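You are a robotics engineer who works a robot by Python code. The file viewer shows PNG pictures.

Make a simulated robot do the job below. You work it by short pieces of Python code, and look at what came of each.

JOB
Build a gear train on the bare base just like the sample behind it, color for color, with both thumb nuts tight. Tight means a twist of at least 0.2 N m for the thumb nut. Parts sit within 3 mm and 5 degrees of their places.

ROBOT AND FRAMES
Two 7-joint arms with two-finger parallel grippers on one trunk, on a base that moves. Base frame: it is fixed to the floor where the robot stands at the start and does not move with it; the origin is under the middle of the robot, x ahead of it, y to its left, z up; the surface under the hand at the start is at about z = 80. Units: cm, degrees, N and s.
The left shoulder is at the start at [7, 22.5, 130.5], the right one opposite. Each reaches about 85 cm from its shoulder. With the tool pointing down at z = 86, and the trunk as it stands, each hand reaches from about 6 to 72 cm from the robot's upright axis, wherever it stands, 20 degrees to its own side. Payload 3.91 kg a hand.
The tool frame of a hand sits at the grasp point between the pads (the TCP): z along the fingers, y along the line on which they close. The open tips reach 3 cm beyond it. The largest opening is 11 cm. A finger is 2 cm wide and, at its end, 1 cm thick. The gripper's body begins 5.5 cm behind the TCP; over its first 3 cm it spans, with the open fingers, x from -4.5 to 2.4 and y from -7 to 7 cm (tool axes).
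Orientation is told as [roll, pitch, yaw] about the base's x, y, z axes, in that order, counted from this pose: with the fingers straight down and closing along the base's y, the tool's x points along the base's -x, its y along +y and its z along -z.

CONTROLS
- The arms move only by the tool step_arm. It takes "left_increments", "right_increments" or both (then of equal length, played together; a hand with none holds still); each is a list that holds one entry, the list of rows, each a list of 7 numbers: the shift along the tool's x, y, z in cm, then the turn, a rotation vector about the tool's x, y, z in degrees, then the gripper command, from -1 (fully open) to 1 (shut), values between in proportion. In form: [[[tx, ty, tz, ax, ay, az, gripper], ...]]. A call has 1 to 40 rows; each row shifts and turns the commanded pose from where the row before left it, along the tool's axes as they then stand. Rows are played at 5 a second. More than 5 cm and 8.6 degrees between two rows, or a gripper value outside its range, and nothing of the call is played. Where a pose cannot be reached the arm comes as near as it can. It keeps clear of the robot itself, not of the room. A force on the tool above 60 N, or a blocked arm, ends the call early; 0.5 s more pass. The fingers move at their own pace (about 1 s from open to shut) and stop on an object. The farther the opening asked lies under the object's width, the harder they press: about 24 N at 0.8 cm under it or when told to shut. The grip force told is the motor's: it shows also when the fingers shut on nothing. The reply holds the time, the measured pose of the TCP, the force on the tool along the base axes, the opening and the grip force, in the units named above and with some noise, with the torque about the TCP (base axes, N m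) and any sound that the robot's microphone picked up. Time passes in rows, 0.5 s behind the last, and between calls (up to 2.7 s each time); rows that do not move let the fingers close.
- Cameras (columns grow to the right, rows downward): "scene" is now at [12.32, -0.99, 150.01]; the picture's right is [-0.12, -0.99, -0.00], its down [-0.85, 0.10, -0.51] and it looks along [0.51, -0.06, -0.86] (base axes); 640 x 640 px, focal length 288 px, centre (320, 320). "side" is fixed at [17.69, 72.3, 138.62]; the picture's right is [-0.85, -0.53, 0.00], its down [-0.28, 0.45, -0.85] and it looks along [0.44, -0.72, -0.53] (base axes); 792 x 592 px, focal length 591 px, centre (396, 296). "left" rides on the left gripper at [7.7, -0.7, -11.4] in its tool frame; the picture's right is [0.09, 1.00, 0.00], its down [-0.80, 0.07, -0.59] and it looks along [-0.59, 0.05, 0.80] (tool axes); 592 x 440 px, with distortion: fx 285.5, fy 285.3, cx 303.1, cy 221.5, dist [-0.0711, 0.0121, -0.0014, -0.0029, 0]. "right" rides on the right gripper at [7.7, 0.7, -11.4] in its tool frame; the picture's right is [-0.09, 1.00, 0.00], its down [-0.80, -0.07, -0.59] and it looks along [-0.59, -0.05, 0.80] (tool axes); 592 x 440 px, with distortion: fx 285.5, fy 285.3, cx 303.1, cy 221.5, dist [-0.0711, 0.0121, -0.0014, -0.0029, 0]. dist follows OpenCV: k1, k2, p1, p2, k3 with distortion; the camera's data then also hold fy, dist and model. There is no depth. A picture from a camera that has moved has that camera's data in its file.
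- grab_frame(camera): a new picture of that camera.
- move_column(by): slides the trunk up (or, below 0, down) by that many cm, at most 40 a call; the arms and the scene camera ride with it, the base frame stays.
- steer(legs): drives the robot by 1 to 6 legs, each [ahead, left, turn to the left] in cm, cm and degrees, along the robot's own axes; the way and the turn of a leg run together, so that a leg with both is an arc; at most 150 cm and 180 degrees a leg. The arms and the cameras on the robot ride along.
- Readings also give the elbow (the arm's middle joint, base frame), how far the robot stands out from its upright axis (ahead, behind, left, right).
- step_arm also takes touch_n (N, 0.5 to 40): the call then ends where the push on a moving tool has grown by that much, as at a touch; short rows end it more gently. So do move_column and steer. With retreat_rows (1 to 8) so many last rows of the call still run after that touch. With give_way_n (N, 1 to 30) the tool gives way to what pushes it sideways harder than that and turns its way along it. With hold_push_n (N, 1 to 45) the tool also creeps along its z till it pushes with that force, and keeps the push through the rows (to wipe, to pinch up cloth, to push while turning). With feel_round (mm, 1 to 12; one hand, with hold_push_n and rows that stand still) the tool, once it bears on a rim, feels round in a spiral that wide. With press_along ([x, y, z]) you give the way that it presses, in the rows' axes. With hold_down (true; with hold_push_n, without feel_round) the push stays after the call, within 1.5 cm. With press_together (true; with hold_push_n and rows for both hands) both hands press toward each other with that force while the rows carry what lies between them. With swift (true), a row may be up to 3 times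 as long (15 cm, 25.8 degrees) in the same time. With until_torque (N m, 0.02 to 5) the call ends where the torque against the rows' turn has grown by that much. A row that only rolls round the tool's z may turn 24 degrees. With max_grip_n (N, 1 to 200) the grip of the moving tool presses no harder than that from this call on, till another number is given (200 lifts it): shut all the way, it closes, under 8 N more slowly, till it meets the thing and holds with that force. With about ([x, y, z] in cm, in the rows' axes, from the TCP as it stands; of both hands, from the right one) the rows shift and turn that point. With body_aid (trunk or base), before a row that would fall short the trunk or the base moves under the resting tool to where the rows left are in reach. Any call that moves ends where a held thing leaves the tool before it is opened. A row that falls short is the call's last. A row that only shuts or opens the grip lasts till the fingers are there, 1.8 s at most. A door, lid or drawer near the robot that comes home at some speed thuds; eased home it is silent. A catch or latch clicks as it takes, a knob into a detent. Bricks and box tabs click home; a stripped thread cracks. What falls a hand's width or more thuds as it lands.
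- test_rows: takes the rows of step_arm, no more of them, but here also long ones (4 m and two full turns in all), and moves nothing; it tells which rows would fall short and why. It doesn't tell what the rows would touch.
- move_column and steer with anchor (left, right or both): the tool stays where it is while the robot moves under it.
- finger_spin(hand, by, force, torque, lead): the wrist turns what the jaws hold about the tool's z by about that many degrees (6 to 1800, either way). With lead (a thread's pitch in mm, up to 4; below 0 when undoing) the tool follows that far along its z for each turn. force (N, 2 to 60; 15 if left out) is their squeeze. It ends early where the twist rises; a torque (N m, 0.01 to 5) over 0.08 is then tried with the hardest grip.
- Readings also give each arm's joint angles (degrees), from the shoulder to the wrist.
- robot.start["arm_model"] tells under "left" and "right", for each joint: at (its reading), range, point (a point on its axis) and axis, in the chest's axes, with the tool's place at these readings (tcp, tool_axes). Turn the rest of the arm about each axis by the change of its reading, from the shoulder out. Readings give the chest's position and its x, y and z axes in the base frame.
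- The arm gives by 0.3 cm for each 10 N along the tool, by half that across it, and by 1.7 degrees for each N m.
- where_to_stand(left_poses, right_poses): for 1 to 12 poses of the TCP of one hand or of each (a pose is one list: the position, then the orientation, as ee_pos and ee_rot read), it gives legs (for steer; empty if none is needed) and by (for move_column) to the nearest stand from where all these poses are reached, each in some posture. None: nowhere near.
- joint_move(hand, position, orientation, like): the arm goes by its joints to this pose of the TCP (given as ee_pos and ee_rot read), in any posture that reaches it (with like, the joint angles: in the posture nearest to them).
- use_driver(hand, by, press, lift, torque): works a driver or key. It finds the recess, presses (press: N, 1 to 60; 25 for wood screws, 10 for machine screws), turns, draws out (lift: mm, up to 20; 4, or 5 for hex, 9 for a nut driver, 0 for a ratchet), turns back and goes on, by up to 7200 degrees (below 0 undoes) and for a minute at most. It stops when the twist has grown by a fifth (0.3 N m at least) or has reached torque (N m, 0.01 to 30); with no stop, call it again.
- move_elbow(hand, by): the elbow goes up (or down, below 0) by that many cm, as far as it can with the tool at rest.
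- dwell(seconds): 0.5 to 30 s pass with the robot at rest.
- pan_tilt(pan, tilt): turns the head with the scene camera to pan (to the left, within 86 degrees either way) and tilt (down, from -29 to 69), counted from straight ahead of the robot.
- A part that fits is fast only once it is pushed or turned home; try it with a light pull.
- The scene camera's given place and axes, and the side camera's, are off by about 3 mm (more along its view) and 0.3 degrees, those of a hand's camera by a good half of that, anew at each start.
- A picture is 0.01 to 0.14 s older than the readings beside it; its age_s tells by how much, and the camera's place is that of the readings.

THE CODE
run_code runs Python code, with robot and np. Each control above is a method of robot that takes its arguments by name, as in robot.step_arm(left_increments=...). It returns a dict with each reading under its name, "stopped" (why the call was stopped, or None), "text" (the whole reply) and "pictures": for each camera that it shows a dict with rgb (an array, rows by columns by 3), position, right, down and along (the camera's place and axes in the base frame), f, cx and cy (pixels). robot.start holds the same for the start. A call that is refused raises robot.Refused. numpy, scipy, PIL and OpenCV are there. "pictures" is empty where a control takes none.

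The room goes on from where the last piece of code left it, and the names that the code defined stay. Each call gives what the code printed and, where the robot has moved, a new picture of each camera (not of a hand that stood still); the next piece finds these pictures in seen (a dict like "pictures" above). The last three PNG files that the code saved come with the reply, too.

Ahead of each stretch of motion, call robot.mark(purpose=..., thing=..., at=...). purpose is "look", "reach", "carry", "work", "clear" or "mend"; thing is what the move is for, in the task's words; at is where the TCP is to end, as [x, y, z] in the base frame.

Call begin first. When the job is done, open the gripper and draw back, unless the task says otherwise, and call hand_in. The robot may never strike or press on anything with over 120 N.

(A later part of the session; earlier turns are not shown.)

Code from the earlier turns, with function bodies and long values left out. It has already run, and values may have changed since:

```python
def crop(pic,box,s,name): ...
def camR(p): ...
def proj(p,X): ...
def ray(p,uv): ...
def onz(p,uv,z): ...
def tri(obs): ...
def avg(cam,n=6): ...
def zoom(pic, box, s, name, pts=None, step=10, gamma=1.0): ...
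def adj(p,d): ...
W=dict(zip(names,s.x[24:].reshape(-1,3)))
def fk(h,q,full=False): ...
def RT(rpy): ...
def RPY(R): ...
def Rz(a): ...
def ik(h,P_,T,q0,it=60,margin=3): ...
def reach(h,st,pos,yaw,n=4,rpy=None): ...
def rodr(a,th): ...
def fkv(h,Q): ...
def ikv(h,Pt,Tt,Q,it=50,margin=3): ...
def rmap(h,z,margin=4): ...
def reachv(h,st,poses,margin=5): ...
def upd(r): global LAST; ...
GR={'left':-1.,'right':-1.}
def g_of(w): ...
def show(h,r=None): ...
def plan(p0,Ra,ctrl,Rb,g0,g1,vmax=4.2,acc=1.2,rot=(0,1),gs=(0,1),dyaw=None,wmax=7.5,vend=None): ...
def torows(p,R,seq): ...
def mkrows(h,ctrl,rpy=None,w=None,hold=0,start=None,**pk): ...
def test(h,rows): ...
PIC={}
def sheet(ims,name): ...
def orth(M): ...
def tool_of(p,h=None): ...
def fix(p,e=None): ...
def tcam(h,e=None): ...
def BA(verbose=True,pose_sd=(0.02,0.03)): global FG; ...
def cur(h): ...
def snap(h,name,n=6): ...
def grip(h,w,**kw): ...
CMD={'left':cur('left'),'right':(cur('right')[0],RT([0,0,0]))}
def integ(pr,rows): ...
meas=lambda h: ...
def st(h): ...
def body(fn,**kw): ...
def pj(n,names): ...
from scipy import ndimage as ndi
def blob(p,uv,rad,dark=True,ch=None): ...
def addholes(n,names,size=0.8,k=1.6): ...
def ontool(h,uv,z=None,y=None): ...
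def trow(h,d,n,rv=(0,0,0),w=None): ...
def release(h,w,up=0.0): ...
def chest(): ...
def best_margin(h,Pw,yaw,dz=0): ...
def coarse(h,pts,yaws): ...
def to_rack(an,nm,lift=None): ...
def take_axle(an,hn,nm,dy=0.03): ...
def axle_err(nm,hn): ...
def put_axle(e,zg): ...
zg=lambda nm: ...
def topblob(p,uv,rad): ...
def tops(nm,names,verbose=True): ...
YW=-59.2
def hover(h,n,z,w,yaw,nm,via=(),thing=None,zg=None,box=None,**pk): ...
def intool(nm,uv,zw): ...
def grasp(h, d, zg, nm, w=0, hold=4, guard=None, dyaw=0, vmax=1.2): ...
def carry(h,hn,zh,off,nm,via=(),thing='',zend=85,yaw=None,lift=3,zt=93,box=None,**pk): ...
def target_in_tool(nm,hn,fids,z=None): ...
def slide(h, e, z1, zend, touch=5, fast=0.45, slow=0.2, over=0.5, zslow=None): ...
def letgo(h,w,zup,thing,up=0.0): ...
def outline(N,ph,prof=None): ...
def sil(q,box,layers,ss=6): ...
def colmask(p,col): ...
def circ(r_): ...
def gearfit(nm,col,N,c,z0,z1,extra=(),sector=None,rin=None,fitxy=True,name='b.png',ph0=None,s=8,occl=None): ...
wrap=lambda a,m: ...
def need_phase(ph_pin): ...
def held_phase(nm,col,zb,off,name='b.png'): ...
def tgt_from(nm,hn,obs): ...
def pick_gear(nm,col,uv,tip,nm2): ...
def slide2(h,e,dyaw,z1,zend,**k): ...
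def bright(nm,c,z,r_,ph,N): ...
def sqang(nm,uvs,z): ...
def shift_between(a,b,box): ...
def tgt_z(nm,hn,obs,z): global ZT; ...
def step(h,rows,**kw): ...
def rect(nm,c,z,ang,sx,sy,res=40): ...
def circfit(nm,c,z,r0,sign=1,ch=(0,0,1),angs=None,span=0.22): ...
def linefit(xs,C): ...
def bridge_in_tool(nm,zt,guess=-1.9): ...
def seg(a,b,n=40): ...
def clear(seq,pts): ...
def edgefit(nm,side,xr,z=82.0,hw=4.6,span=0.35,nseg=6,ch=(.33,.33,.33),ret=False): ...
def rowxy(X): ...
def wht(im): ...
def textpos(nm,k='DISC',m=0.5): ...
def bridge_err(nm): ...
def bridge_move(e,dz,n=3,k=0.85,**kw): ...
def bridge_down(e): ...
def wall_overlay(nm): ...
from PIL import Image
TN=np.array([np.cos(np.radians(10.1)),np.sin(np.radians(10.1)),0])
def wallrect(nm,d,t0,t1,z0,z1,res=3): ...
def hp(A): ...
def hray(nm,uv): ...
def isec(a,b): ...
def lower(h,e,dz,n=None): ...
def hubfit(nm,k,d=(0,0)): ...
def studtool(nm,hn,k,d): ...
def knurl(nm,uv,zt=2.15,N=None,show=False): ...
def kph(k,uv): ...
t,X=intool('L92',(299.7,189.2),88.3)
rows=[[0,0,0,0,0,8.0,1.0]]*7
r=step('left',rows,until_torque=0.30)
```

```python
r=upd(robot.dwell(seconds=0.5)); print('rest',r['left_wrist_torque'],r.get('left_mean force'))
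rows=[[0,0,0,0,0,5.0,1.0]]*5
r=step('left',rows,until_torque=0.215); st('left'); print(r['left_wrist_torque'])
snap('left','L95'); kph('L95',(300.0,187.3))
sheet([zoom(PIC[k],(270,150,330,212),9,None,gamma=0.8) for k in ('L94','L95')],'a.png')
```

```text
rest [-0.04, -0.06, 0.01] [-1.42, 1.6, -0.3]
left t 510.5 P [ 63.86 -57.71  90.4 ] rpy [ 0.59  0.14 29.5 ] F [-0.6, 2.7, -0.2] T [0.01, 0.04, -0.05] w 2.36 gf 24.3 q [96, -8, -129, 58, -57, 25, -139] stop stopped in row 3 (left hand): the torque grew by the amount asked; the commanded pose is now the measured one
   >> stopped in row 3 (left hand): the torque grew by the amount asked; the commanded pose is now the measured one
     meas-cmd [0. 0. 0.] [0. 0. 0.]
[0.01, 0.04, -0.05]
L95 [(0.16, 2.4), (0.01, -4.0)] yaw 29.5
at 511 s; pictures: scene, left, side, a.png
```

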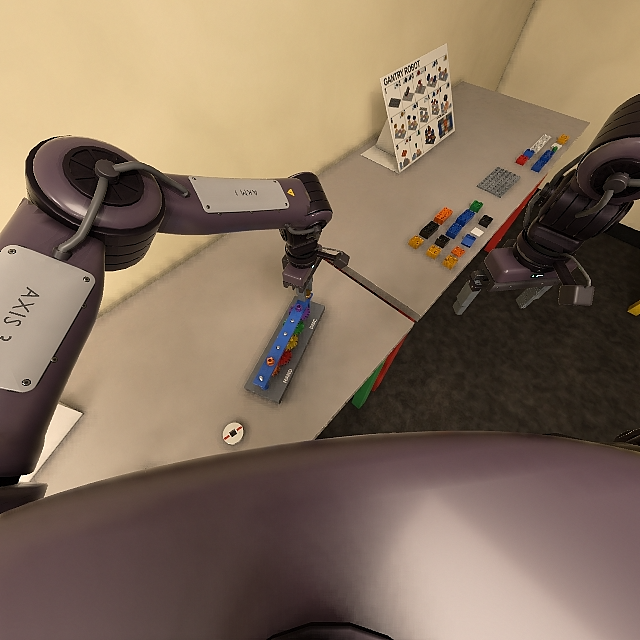

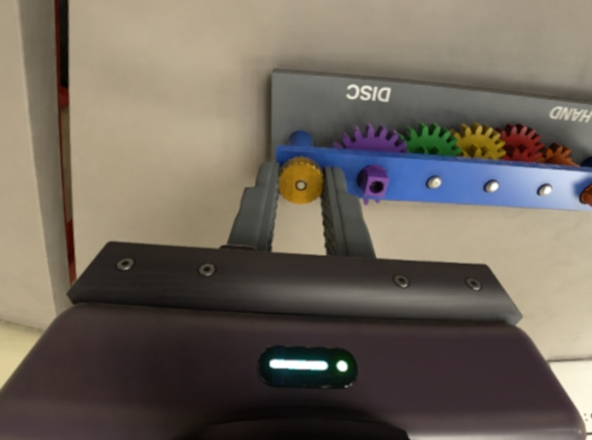

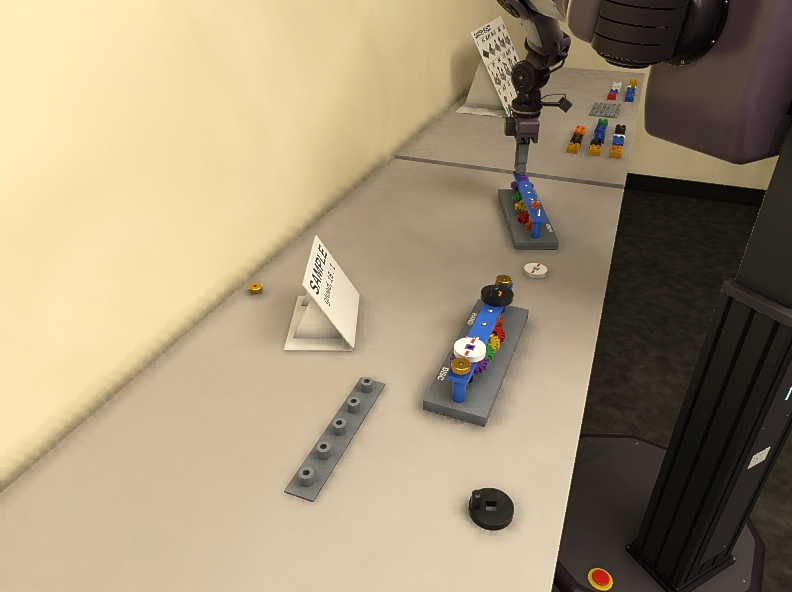

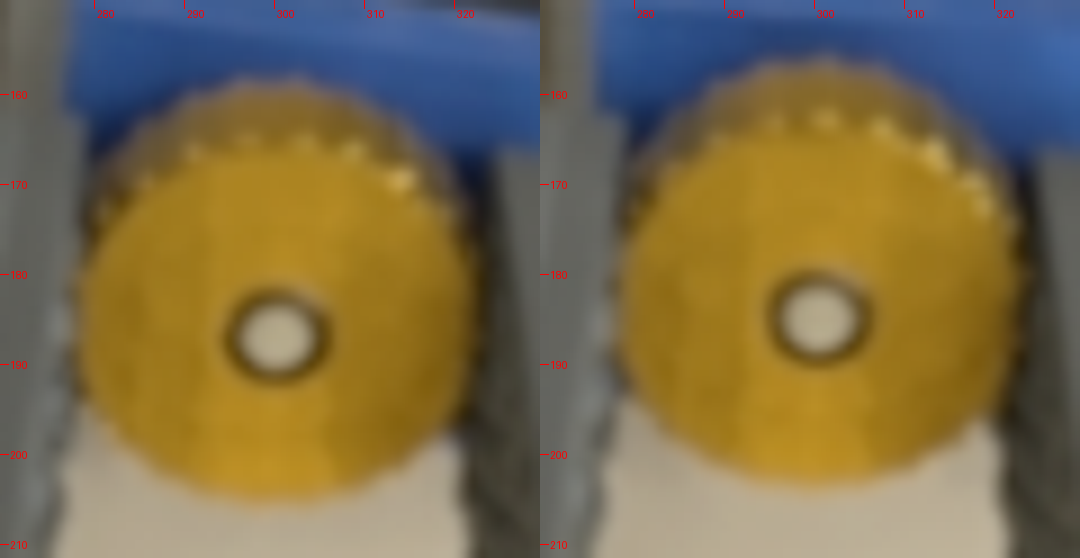

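```python
kph('L95',(300.5,184.8))
r=upd(robot.dwell(seconds=0.5)); print('rest',r['left_wrist_torque'],r.get('left_mean force'))
rows=[[0,0,0,0,0,10.0,1.0]]*4
test('left',rows)
r=step('left',rows,until_torque=0.26); st('left'); print(r['left_wrist_torque'])
snap('left','L96')
def nutuv(nm,uv0=(300,186.5),zt=2.15):
    # centre of the dark ring in the nut
    g=PIC[nm]['rgb'].astype(float).sum(2); best=None
    an=np.radians(np.arange(0,360,15))
    for du in np.arange(-4,4,0.2):
        for dv in np.arange(-5,5,0.2):
            s=ndi.map_coordinates(g,[uv0[1]+dv+4.6*np.sin(an),uv0[0]+du+5.1*np.cos(an)],order=1).sum()
            if best is None or s<best[0]: best=(s,uv0[0]+du,uv0[1]+dv)
    return best[1:]
for k in ['L88','L89','L90','L91','L92','L93','L94','L95','L96']:
    uv=nutuv(k); im=knurl(k,uv); g=np.log(im[28:42].astype(float).mean((0,2))); g=g-ndi.gaussian_filter1d(g,8,mode='wrap')
    w=np.zeros(360); w[45:135]=np.hanning(90); F=np.fft.rfft(g*w)[24]
    print(k,np.round(uv,1),round(abs(F),2),round((np.degrees(np.angle(F))/24+RPY(tool_of(PIC[k])[1])[2])%15,1))
```

```text
L95 [(2.04, 2.3), (0.22, -5.6)] yaw 29.5
rest [-0.03, -0.01, -0.03] [-0.61, 2.04, 0.4]
4 rows: every row is in reach
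left t 512.8 P [ 63.78 -57.78  90.53] rpy [ 0.19  0.23 -1.92] F [0.2, 1.3, -0.2] T [0.01, 0.06, 0.03] w 2.36 gf 23.6 q [100, -10, -137, 61, -49, 30, -163] stop stopped in row 4 (left hand): the torque grew by the amount asked; the commanded pose is now the measured one
   >> stopped in row 4 (left hand): the torque grew by the amount asked; the commanded pose is now the measured one
     meas-cmd [0. 0. 0.] [0. 0. 0.]
[0.01, 0.06, 0.03]
L88 [300.2 185.5] 0.78 7.7
L89 [300.  186.3] 0.63 5.6
L90 [300.  187.1] 1.67 3.0
L91 [300.  186.7] 1.95 3.8
L92 [299.8 189.3] 1.66 2.6
L93 [300.  187.5] 1.05 1.5
L94 [300.4 187.1] 0.86 2.7
L95 [300.6 184.9] 1.91 2.1
L96 [300.  187.3] 0.7 13.4
at 513 s; pictures: scene, left, side
```

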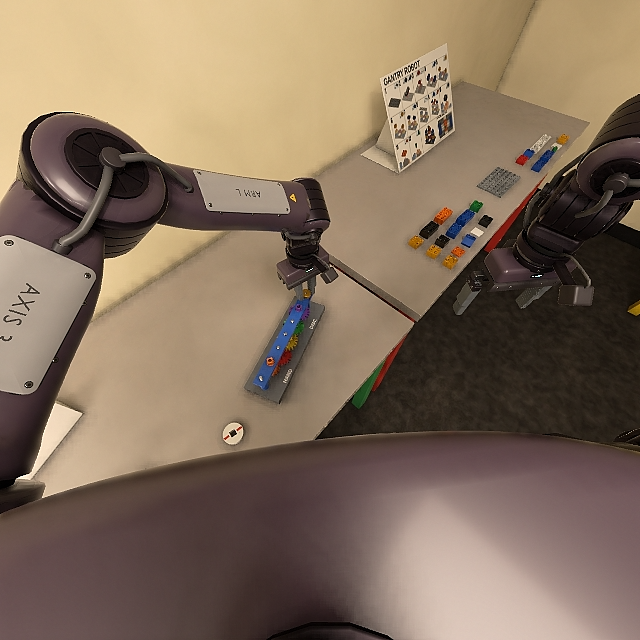

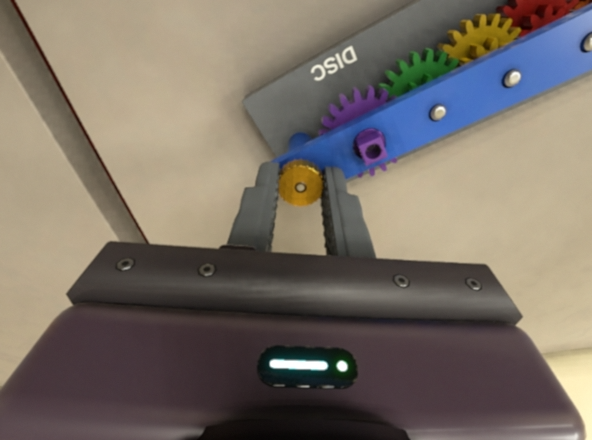

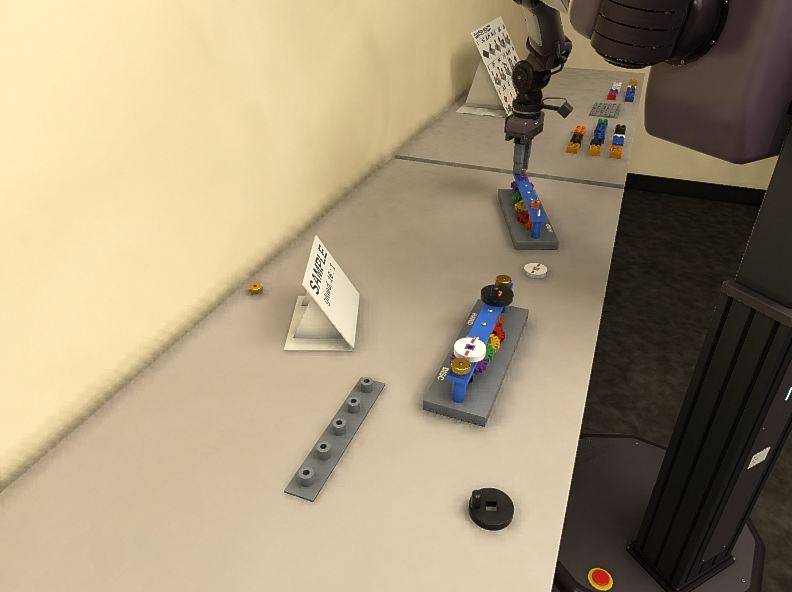

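```python
snap('left','L96b',n=16)
sheet([zoom(PIC[k],(272,152,328,212),8,None,gamma=0.8) for k in ('L95','L96b','L92')],'a.png')
def kphase(k,show=False):
    uv=nutuv(k); im=knurl(k,uv); o=[]
    for r0,r1 in ((22,34),(26,38),(30,42)):
        g=np.log(im[r0:r1].astype(float).mean((0,2))); g=g-ndi.gaussian_filter1d(g,8,mode='wrap')
        w=np.zeros(360); w[35:145]=np.hanning(110); F=np.fft.rfft(g*w)[24]
        o.append((round(float(abs(F)),2),round(float((np.degrees(np.angle(F))/24+RPY(tool_of(PIC[k])[1])[2])%15),1)))
    print(k,np.round(uv,1),o); return im
ims=[kphase(k) for k in ['L90','L91','L92','L94','L95','L96b']]
out=[]
for k,im in zip(['L90','L91','L92','L94','L95','L96b'],ims):
    yw=RPY(tool_of(PIC[k])[1])[2]; out.append(ndi.shift(im,(0,-(yw%15),0),order=1,mode='wrap')[10:55,20:160])
Image.fromarray(np.vstack(out)).resize((1260,1080),Image.BICUBIC).save('b.png')
```

```text
L90 [300.  187.1] [(0.54, 2.6), (1.34, 2.9), (2.51, 3.0)]
L91 [300.  186.7] [(0.66, 4.5), (1.55, 3.9), (2.77, 3.7)]
L92 [299.8 189.3] [(0.47, 14.3), (1.06, 1.7), (2.46, 2.6)]
L94 [300.4 187.1] [(0.19, 7.2), (0.44, 3.6), (1.3, 2.8)]
L95 [300.6 184.9] [(0.5, 1.0), (1.37, 1.7), (2.63, 2.1)]
L96b [300.  187.3] [(0.49, 11.1), (0.7, 11.9), (0.9, 14.0)]
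at 513 s; pictures: a.png, b.png
```

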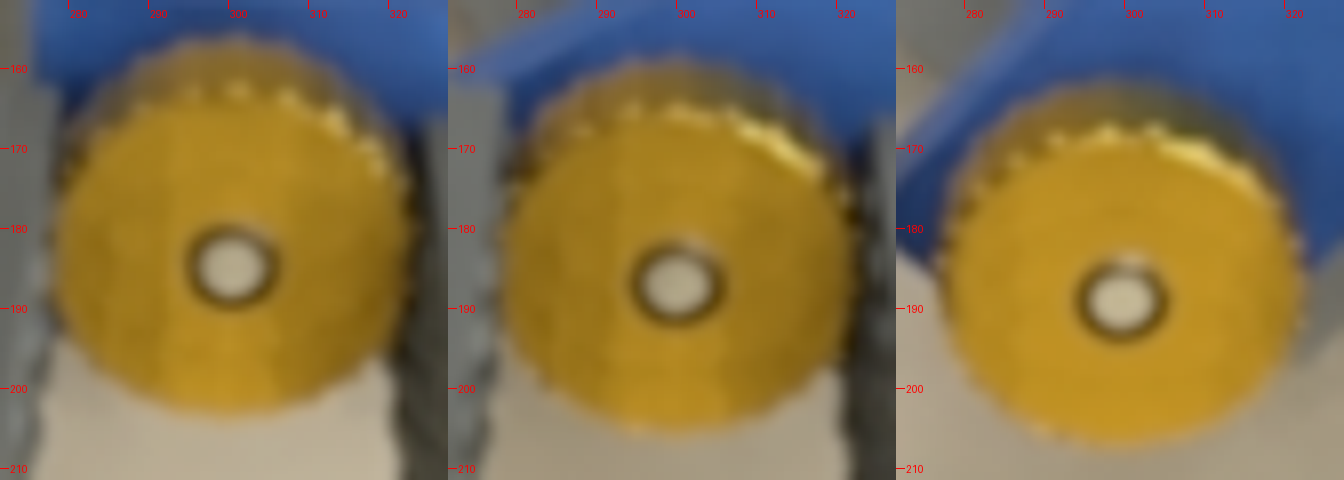

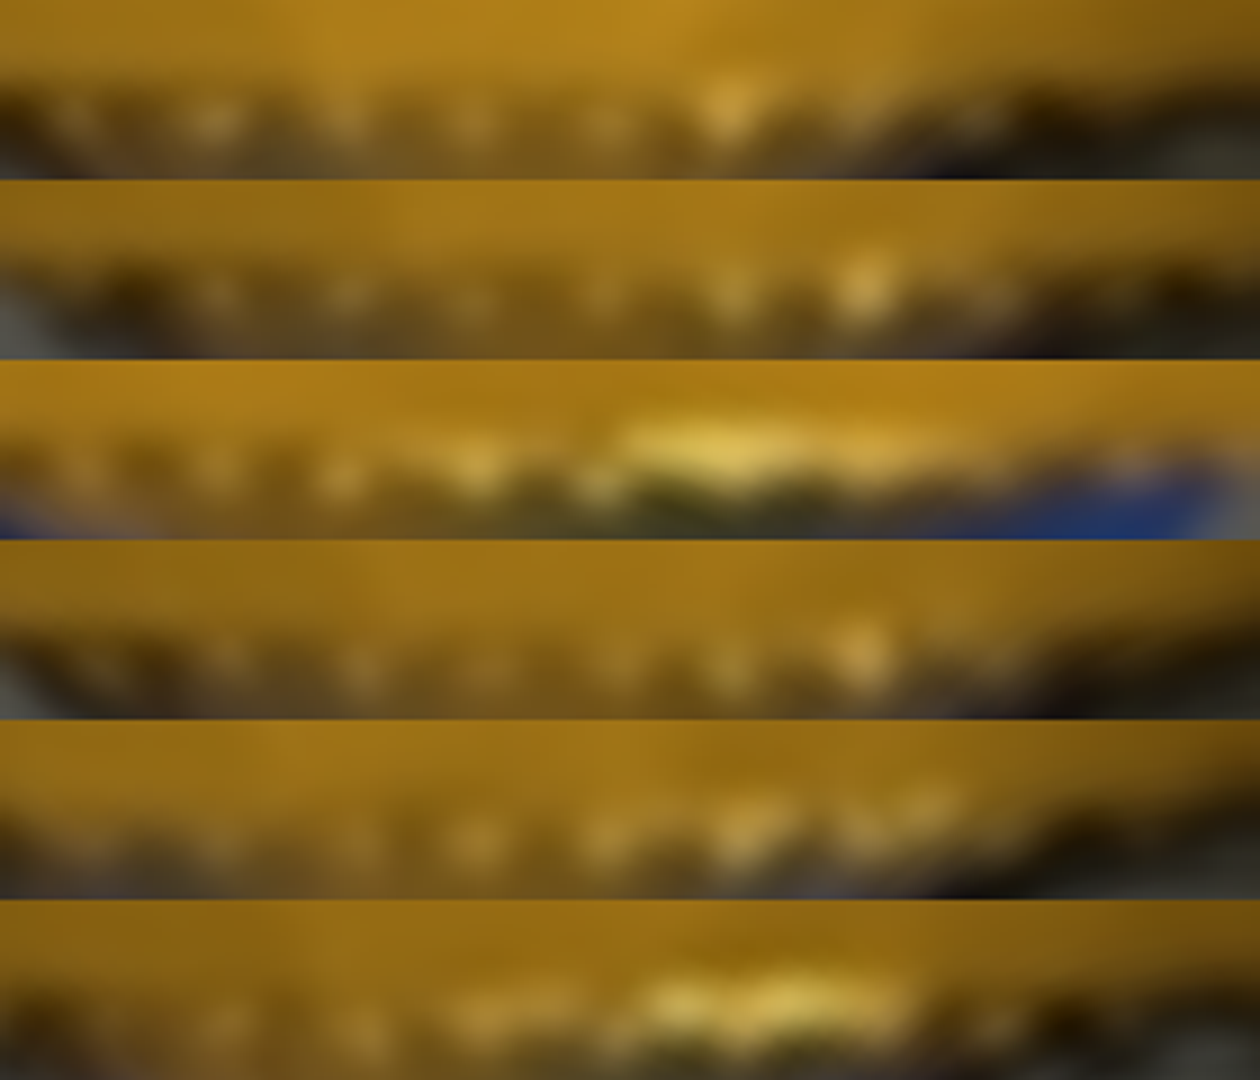

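```python
def final_stroke(h,back,n=5,rate=12.0):
    g=g_of(3.8); k=int(np.ceil(back/22))
    rows=[[0,0,0,0,0,0,g]]+[[0,0,0,0,0,-back/k,g]]*k+[[0,0,0,0,0,0,1.0]]
    rows+=[[0,0,0,0,0,rate,1.0]]*n+[[0,0,0,0,0,rate,g]]*3+[[0,0,0,0,0,rate/2,g]]
    return rows
rows=final_stroke('left',130)
if 'every row' in test('left',rows):
    r=step('left',rows); st('left'); snap('left','L97',n=12); kphase('L97')
    zoom(PIC['L97'],(245,130,355,240),9,'a.png',step=5,gamma=0.8)
    PIC['C5']=avg('scene',6); PIC['C5']['hand']='scene'
    sheet([zoom(PIC['C4'],(235,280,345,415),6,None),zoom(PIC['C5'],(235,280,345,415),6,None)],'b.png')
```

```text
17 rows: every row is in reach
left t 517.8 P [ 63.73 -57.78  90.33] rpy [ 0.47  0.18 25.96] F [-0.3, 0.6, 0.4] T [-0.02, -0.01, -0.01] w 3.83 gf 0.0 q [97, -8, -131, 59, -56, 27, -141] stop None
     meas-cmd [-0.04 -0.   -0.2 ] [ 0.15  0.15 -0.12]
L97 [301.4 186.7] [(0.15, 7.0), (0.33, 2.7), (1.26, 1.8)]
at 518 s; pictures: scene, left, side, a.png, b.png
```

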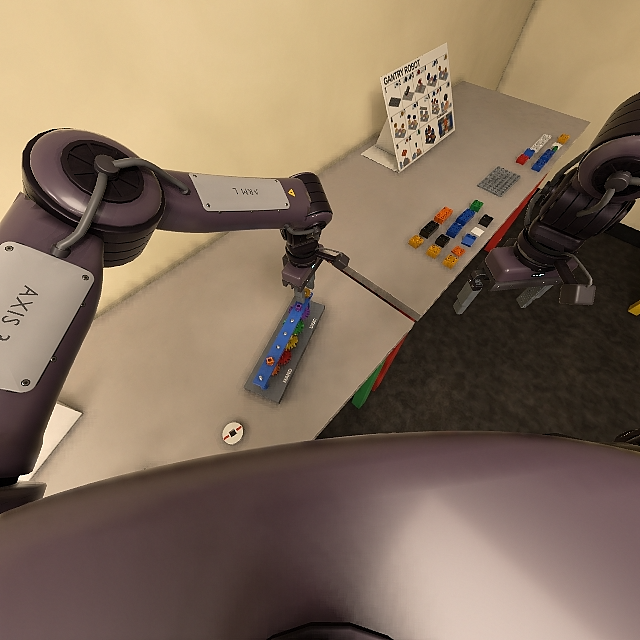

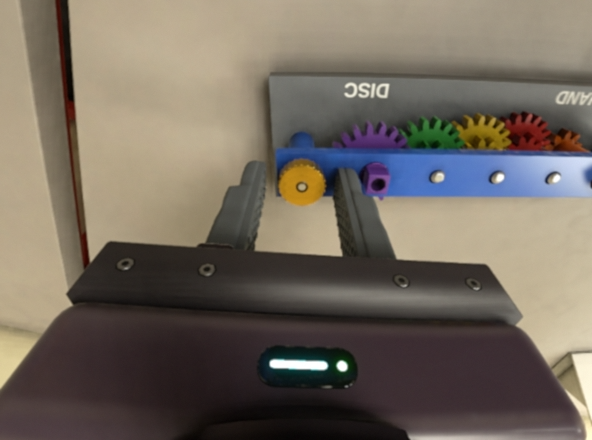

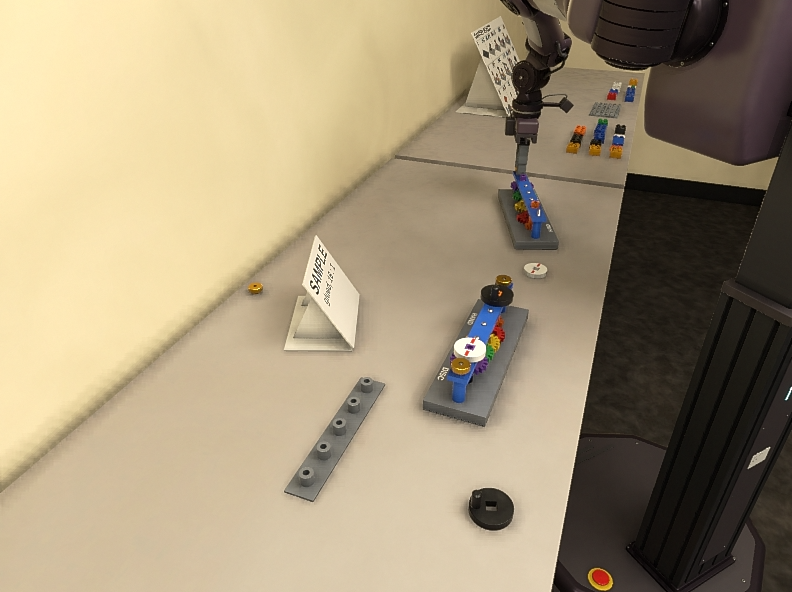

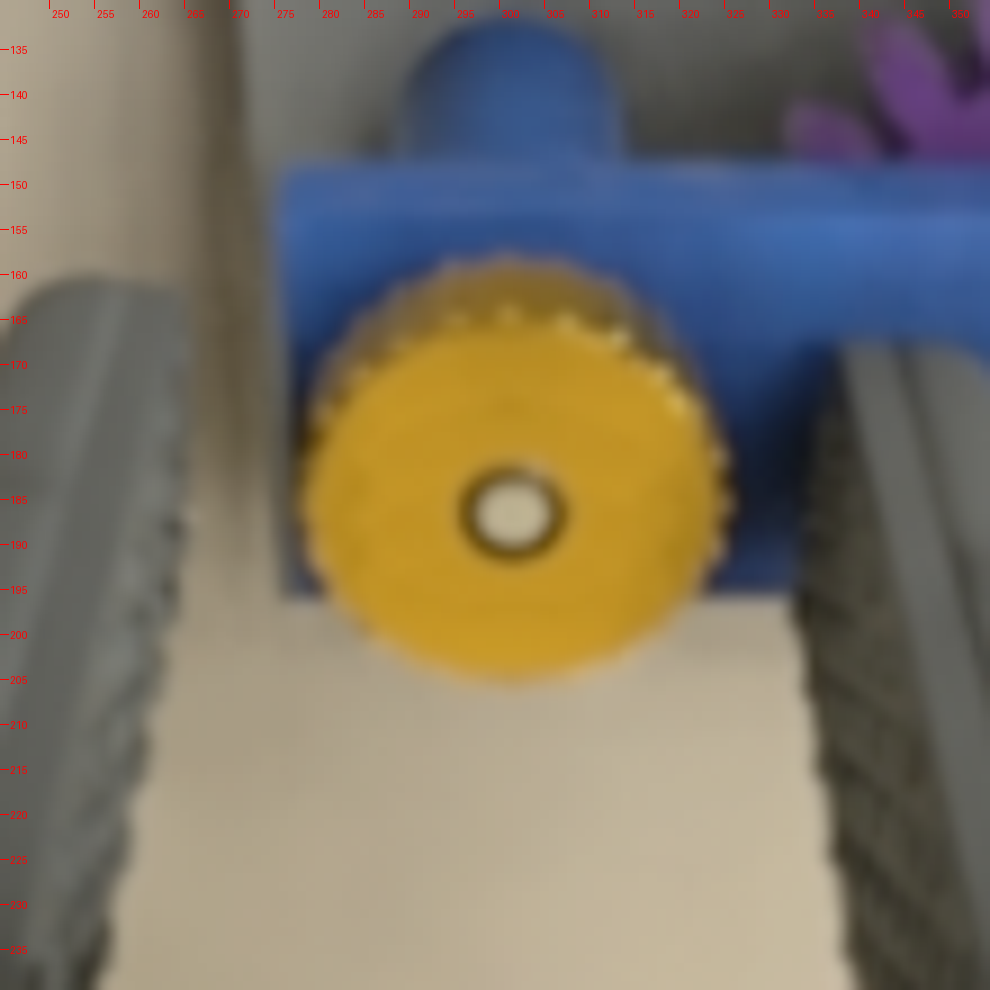

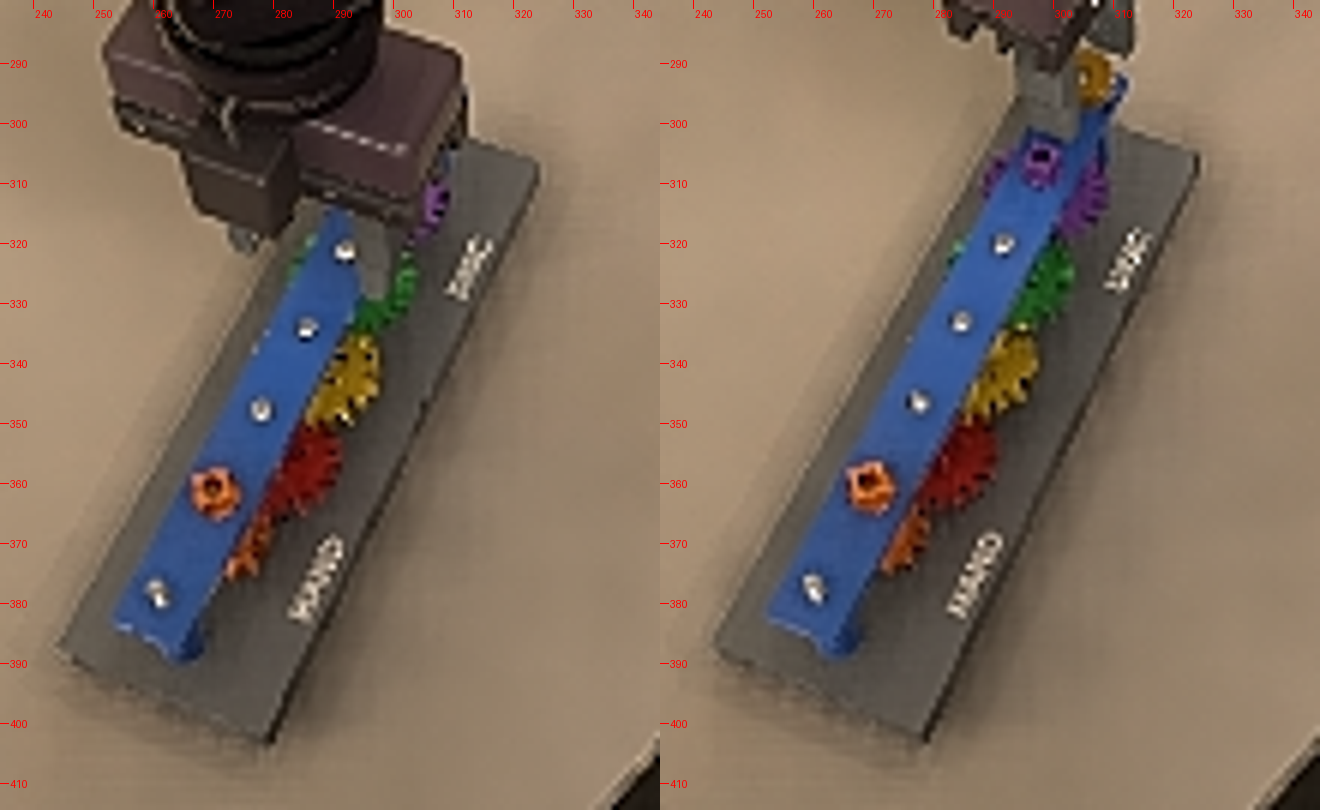

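```python
h='left'
P_=CMD[h][0]; y0=RPY(CMD[h][1])[2]
robot.mark(purpose='clear',thing='thumb nut',at=[P_[0]+1,P_[1]+2,93.6])
rows=mkrows(h,[P_+[0,0,3.0],P_+[1.0,2.0,3.3]],y0+85,dyaw=85,wmax=8.4,acc=2.5,vend=6,w=4.2,gs=(0.6,1))
Rn=RT([0,-6,10.1]); print(Rn[:,2])
G1=np.array([*W['nut1'][:2],80.9])-Rn@[0,0,2.5]; HV=G1-Rn@[0,0,3.7]; print(G1,HV)
st2=(P_+[1.0,2.0,3.3],RT([0,0,y0+85]))
ctrl=[[70,-43,94],[79,-20,94],[85,-3,93.5],HV-Rn@[0,0,4.5],HV]
rows2=mkrows(h,ctrl,[0,-6,10.1],start=st2,w=4.2,dyaw=370.1-(y0+85),rot=(0,0.8),wmax=8.5,vend=0.8,acc=2.5)
print(len(rows),len(rows2))
for q,Q,g in plan(*st2,ctrl,Rn,0,0,dyaw=370.1-(y0+85),rot=(0,0.8),wmax=8.5,vend=0.8,acc=2.5)[18::2]:
    pts=[q+Q@np.array(v) for v in [(-4.5,7,-5.5),(-4.5,-7,-5.5),(2.4,7,-5.5),(2.4,-7,-5.5),(10,0,-12)]]
    print(q.round(1),np.round(RPY(Q)),'max norm',round(max(p@TN for p in pts),1))
test(h,(rows+rows2)[:40])
```

```text
[ 0.1   0.02 -0.99]
[88.41  7.34 83.39] [88.03  7.28 87.07]
12 38
[ 76.8 -25.4  94. ] [  0.  -3. -99.] max norm 78.7
[ 78.1 -22.1  94. ] [  0.  -4. -82.] max norm 80.1
[ 79.4 -18.7  93.9] [ -0.  -4. -66.] max norm 82.6
[ 80.6 -15.4  93.8] [ -0.  -5. -49.] max norm 84.7
[ 81.8 -12.   93.8] [ -0.  -5. -33.] max norm 86.1
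[83.  -8.7 93.6] [  0.  -5. -16.] max norm 86.8
[84.1 -5.3 93.4] [-0. -6.  0.] max norm 87.0
[85.7 -0.  92.9] [ 0. -6. 10.] max norm 88.3
[87.3  5.9 90.7] [ 0. -6. 10.] max norm 90.9
[88.   7.2 87.6] [ 0. -6. 10.] max norm 91.8
40 rows: every row is in reach
at 518 s; pictures: scene, side
```

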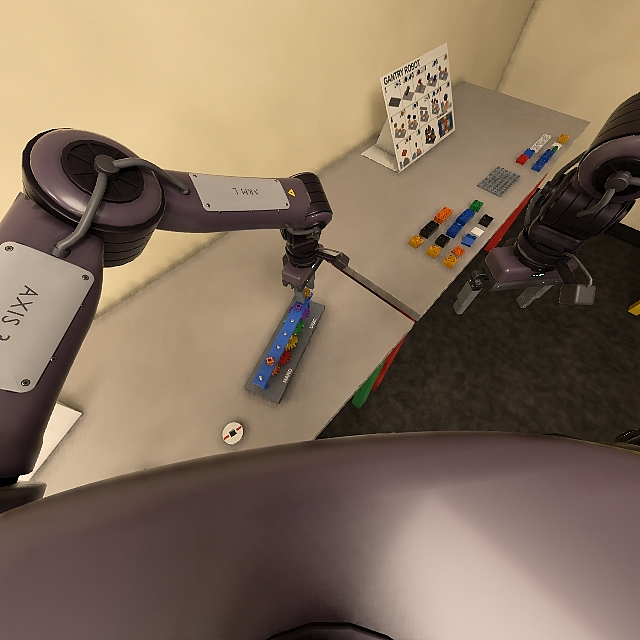

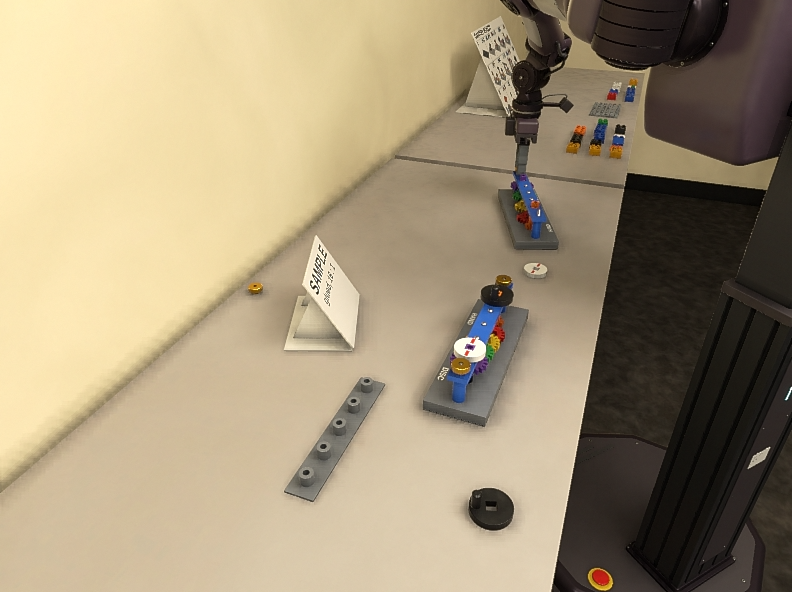

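```python
step(h,rows)
robot.mark(purpose='reach',thing='thumb nut',at=list(G1))
ya=RPY(meas(h)[1])[2]
rows2=mkrows(h,ctrl,[0,-6,10.1],w=4.2,dyaw=370.1-ya,rot=(0,0.8),wmax=8.45,vend=0.6,acc=2.5)
if len(rows2)<=40 and 'every row' in test(h,rows2):
    step(h,rows2); st(h); snap(h,'L98')
    zoom(PIC['L98'],(260,120,345,205),12,'a.png',pj('L98',['nut1']),step=5); print(pj('L98',['nut1']))
    PIC['S6']=avg('side',8); PIC['S6']['hand']='side'
    zoom(PIC['S6'],(140,40,400,340),4,'b.png',step=20,gamma=0.7)
else: print(len(rows2))
```

```text
39 rows: every row is in reach
left t 529.4 P [87.89  7.19 86.64] rpy [-0.12 -5.96 10.12] F [-0.9, -0.4, -0.4] T [0.0, -0.01, -0.03] w 4.23 gf 0.1 q [72, 69, -99, 46, -60, 11, 112] stop None
     meas-cmd [-0.14 -0.09 -0.43] [-0.13  0.02  0.01]
[301.13 165.75]
at 529 s; pictures: scene, left, side, a.png, b.png
```

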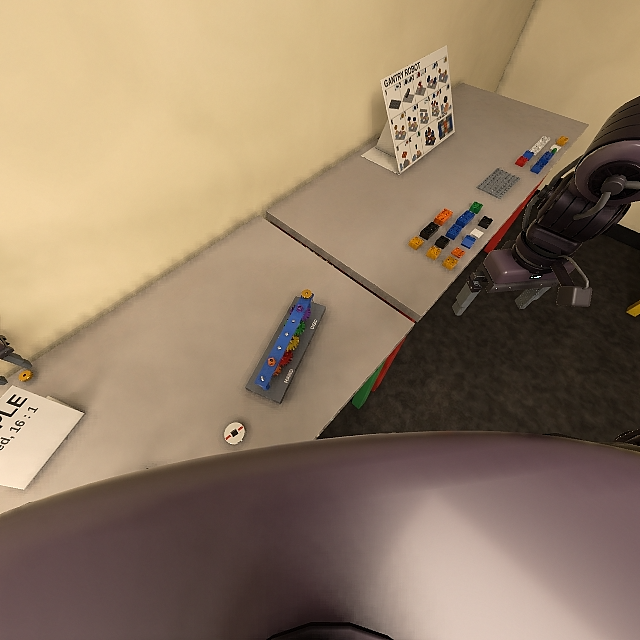

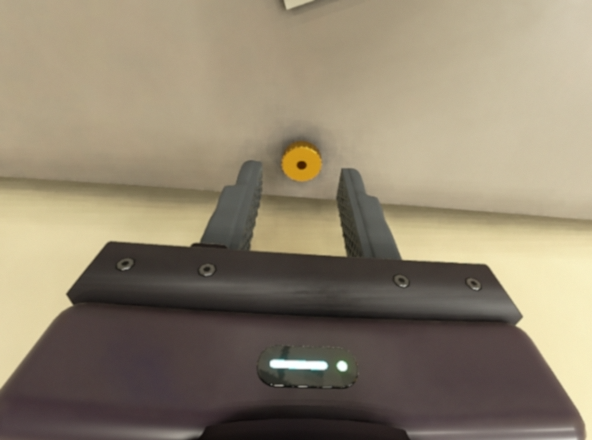

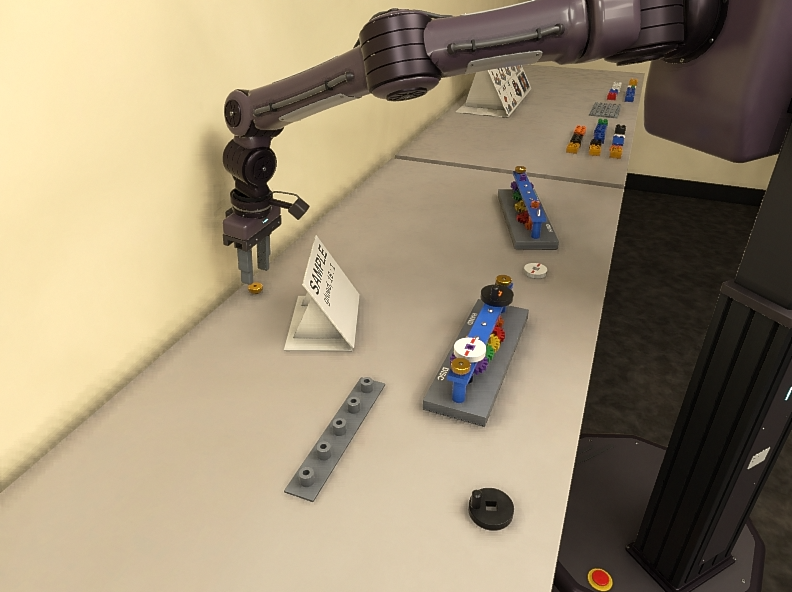

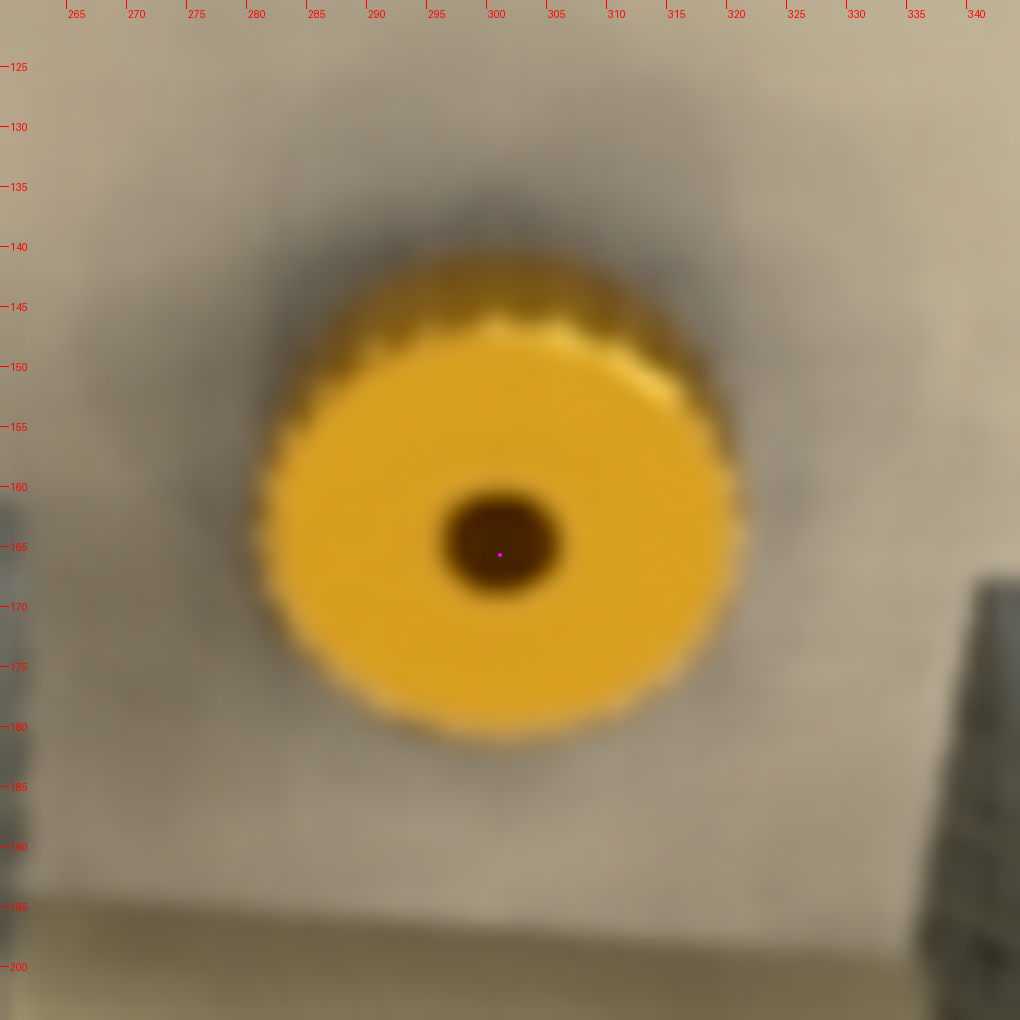

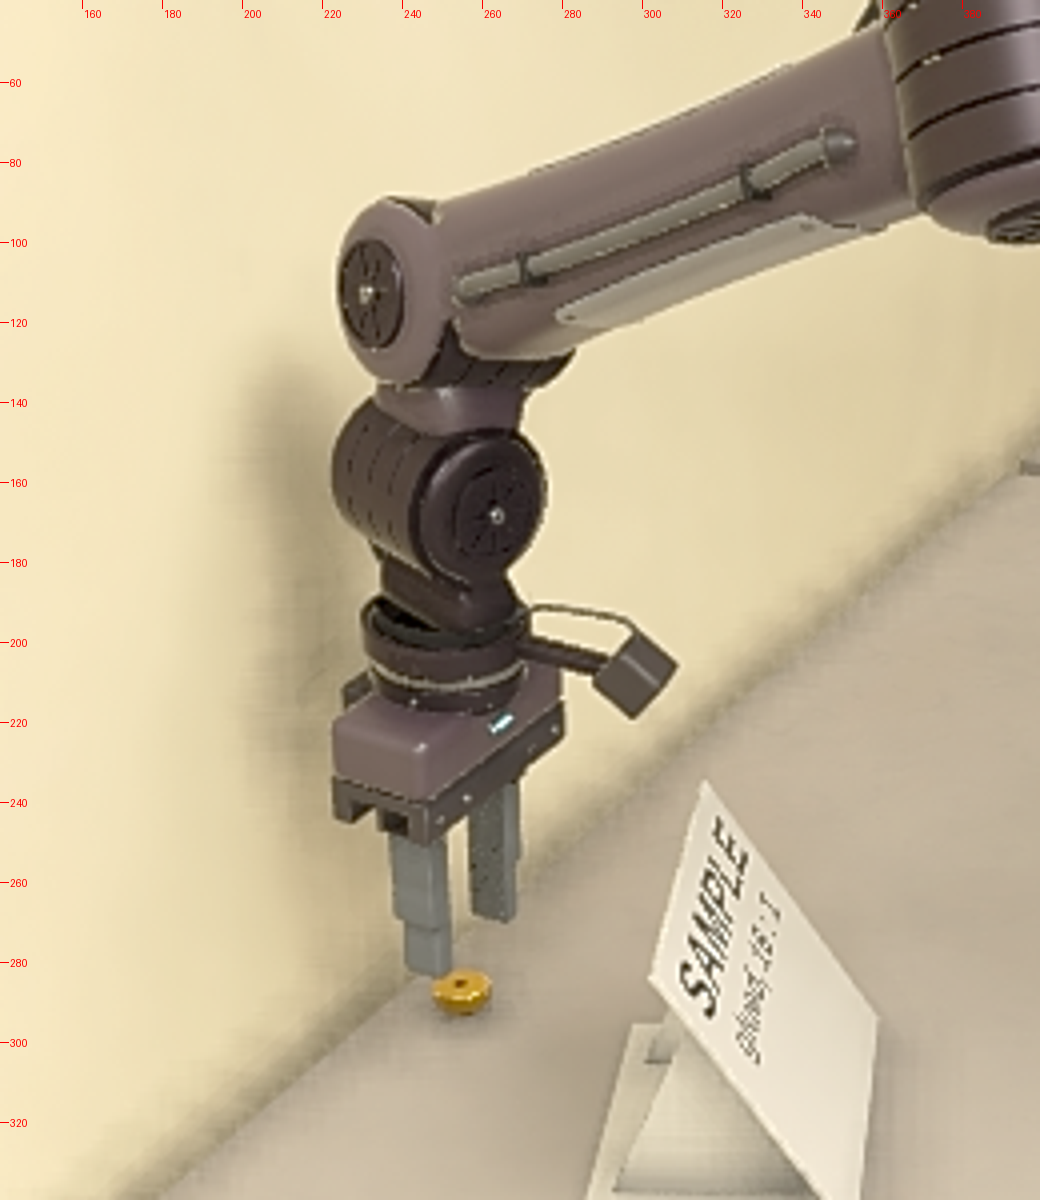

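```python
t,X=intool('L98',(301.3,164.8),81.35); print(t,X)
Pm,Rm=tool_of(PIC['L98'])
G=np.array([X[0],X[1],80.9])-Rm@[0,0,2.5]; d=G-Pm; print(G,d)
Pc,Rc=CMD[h]
rows=mkrows(h,[Pc+d*[0.7,0.7,0.5],Pc+d],None,start=CMD[h],vmax=0.5,acc=0.3,vend=0.2)
r=step(h,rows,touch_n=5); st(h)
if not r['stopped']:
    step(h,[[0,0,0,0,0,0,1.0]]); st(h)
snap(h,'L99'); zoom(PIC['L99'],(255,145,350,240),11,'a.png',step=5)
```

```text
[-0.18  0.08  5.34] [88.6   7.38 81.35]
[88.34  7.34 83.39] [ 0.45  0.15 -3.25]
left t 531.4 P [88.49  7.56 83.28] rpy [-0.18 -6.02 10.15] F [-0.3, 0.0, 0.3] T [-0.04, -0.02, 0.0] w 4.23 gf 0.1 q [66, 64, -99, 37, -56, 15, 111] stop None
     meas-cmd [ 0.    0.14 -0.53] [-0.17 -0.05  0.03]
left t 533.0 P [88.55  7.41 83.38] rpy [-0.12 -5.85 10.15] F [-0.6, 0.1, 0.7] T [-0.02, -0.02, -0.01] w 2.4 gf 23.6 q [70, 64, -106, 39, -54, 18, 114] stop None
     meas-cmd [ 0.06 -0.02 -0.43] [-0.14  0.13  0.04]
at 533 s; pictures: scene, left, side, a.png
```

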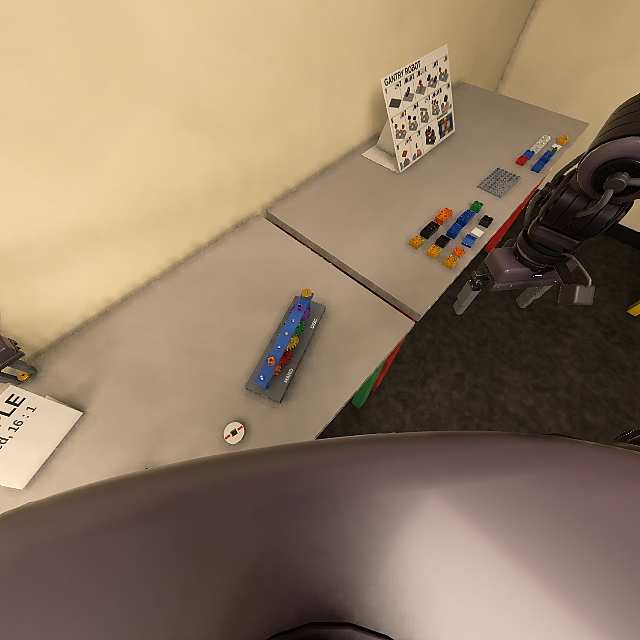

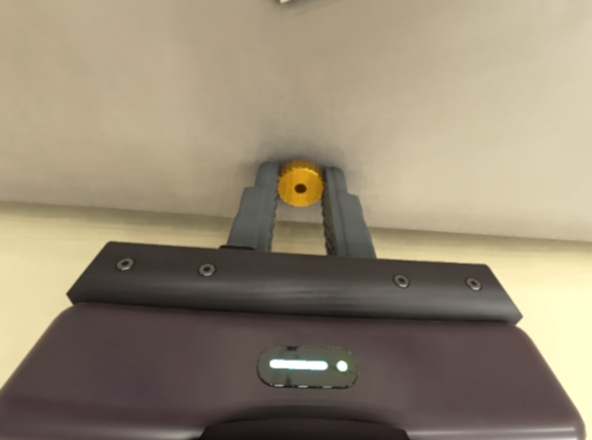

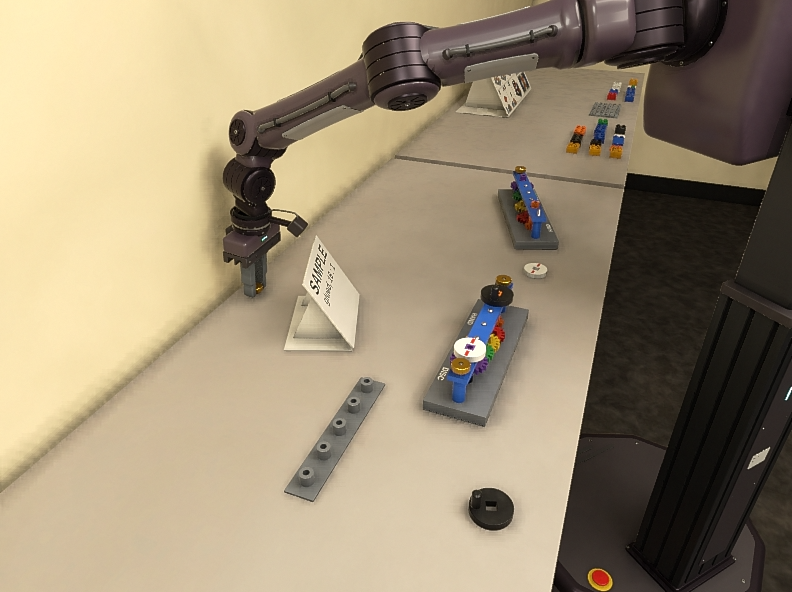

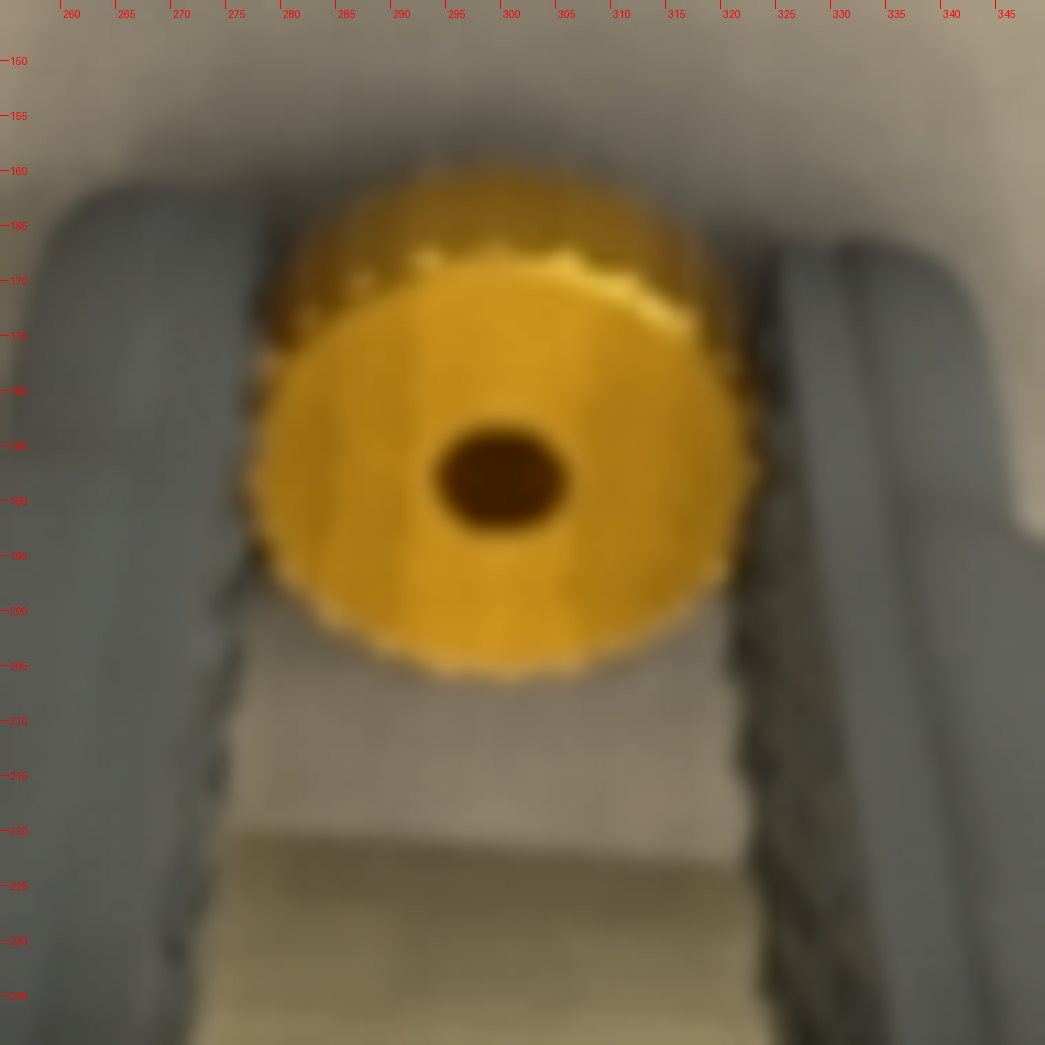

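```python
tN,X=intool('L99',(300.1,188.1),81.35); Pm,Rm=tool_of(PIC['L99']); axN=Rm.T@[0,0,-1.]; print(tN,X,axN)
Rs=RT([-0.12,-5.9,YW])
T=np.array([*W['sH'][:2],88.2+2.4+1.35])+[0.1,0.0,0]-Rs@tN; print(T)
robot.mark(purpose='carry',thing='thumb nut',at=[T[0],T[1],90.75])
P_=CMD[h][0]
rows=mkrows(h,[P_-Rm@[0,0,4.5],[86,3,92],[82,-9,93.5],[66,-29,94.5],[T[0],T[1],95.0],T],[-0.12,-5.9,YW],hold=1,acc=0.7,vend=0.45,rot=(0.3,0.92))
if 'every row' in test(h,rows):
    step(h,rows); st(h); snap(h,'L100')
    zoom(PIC['L100'],(255,100,345,260),8,'a.png',proj(fix(PIC['L100']),[[*W['sH'][:2],88.2],[*W['sH'][:2],86.95],[*W['h1'][:2],87.93]]),step=5,gamma=0.8)
```

```text
[0.   0.01 2.04] [88.75  7.45 81.35] [0.1  0.   0.99]
[ 51.54 -37.15  93.98]
24 rows: every row is in reach
left t 538.8 P [ 51.52 -37.26  93.81] rpy [ -0.5   -6.11 -59.13] F [0.2, -0.3, 0.0] T [-0.01, 0.01, 0.04] w 2.4 gf 23.8 q [87, 37, -106, 126, -73, -17, 148] stop None
     meas-cmd [-0.03 -0.11 -0.17] [-0.37  0.21  0.03]
at 539 s; pictures: scene, left, side, a.png
```

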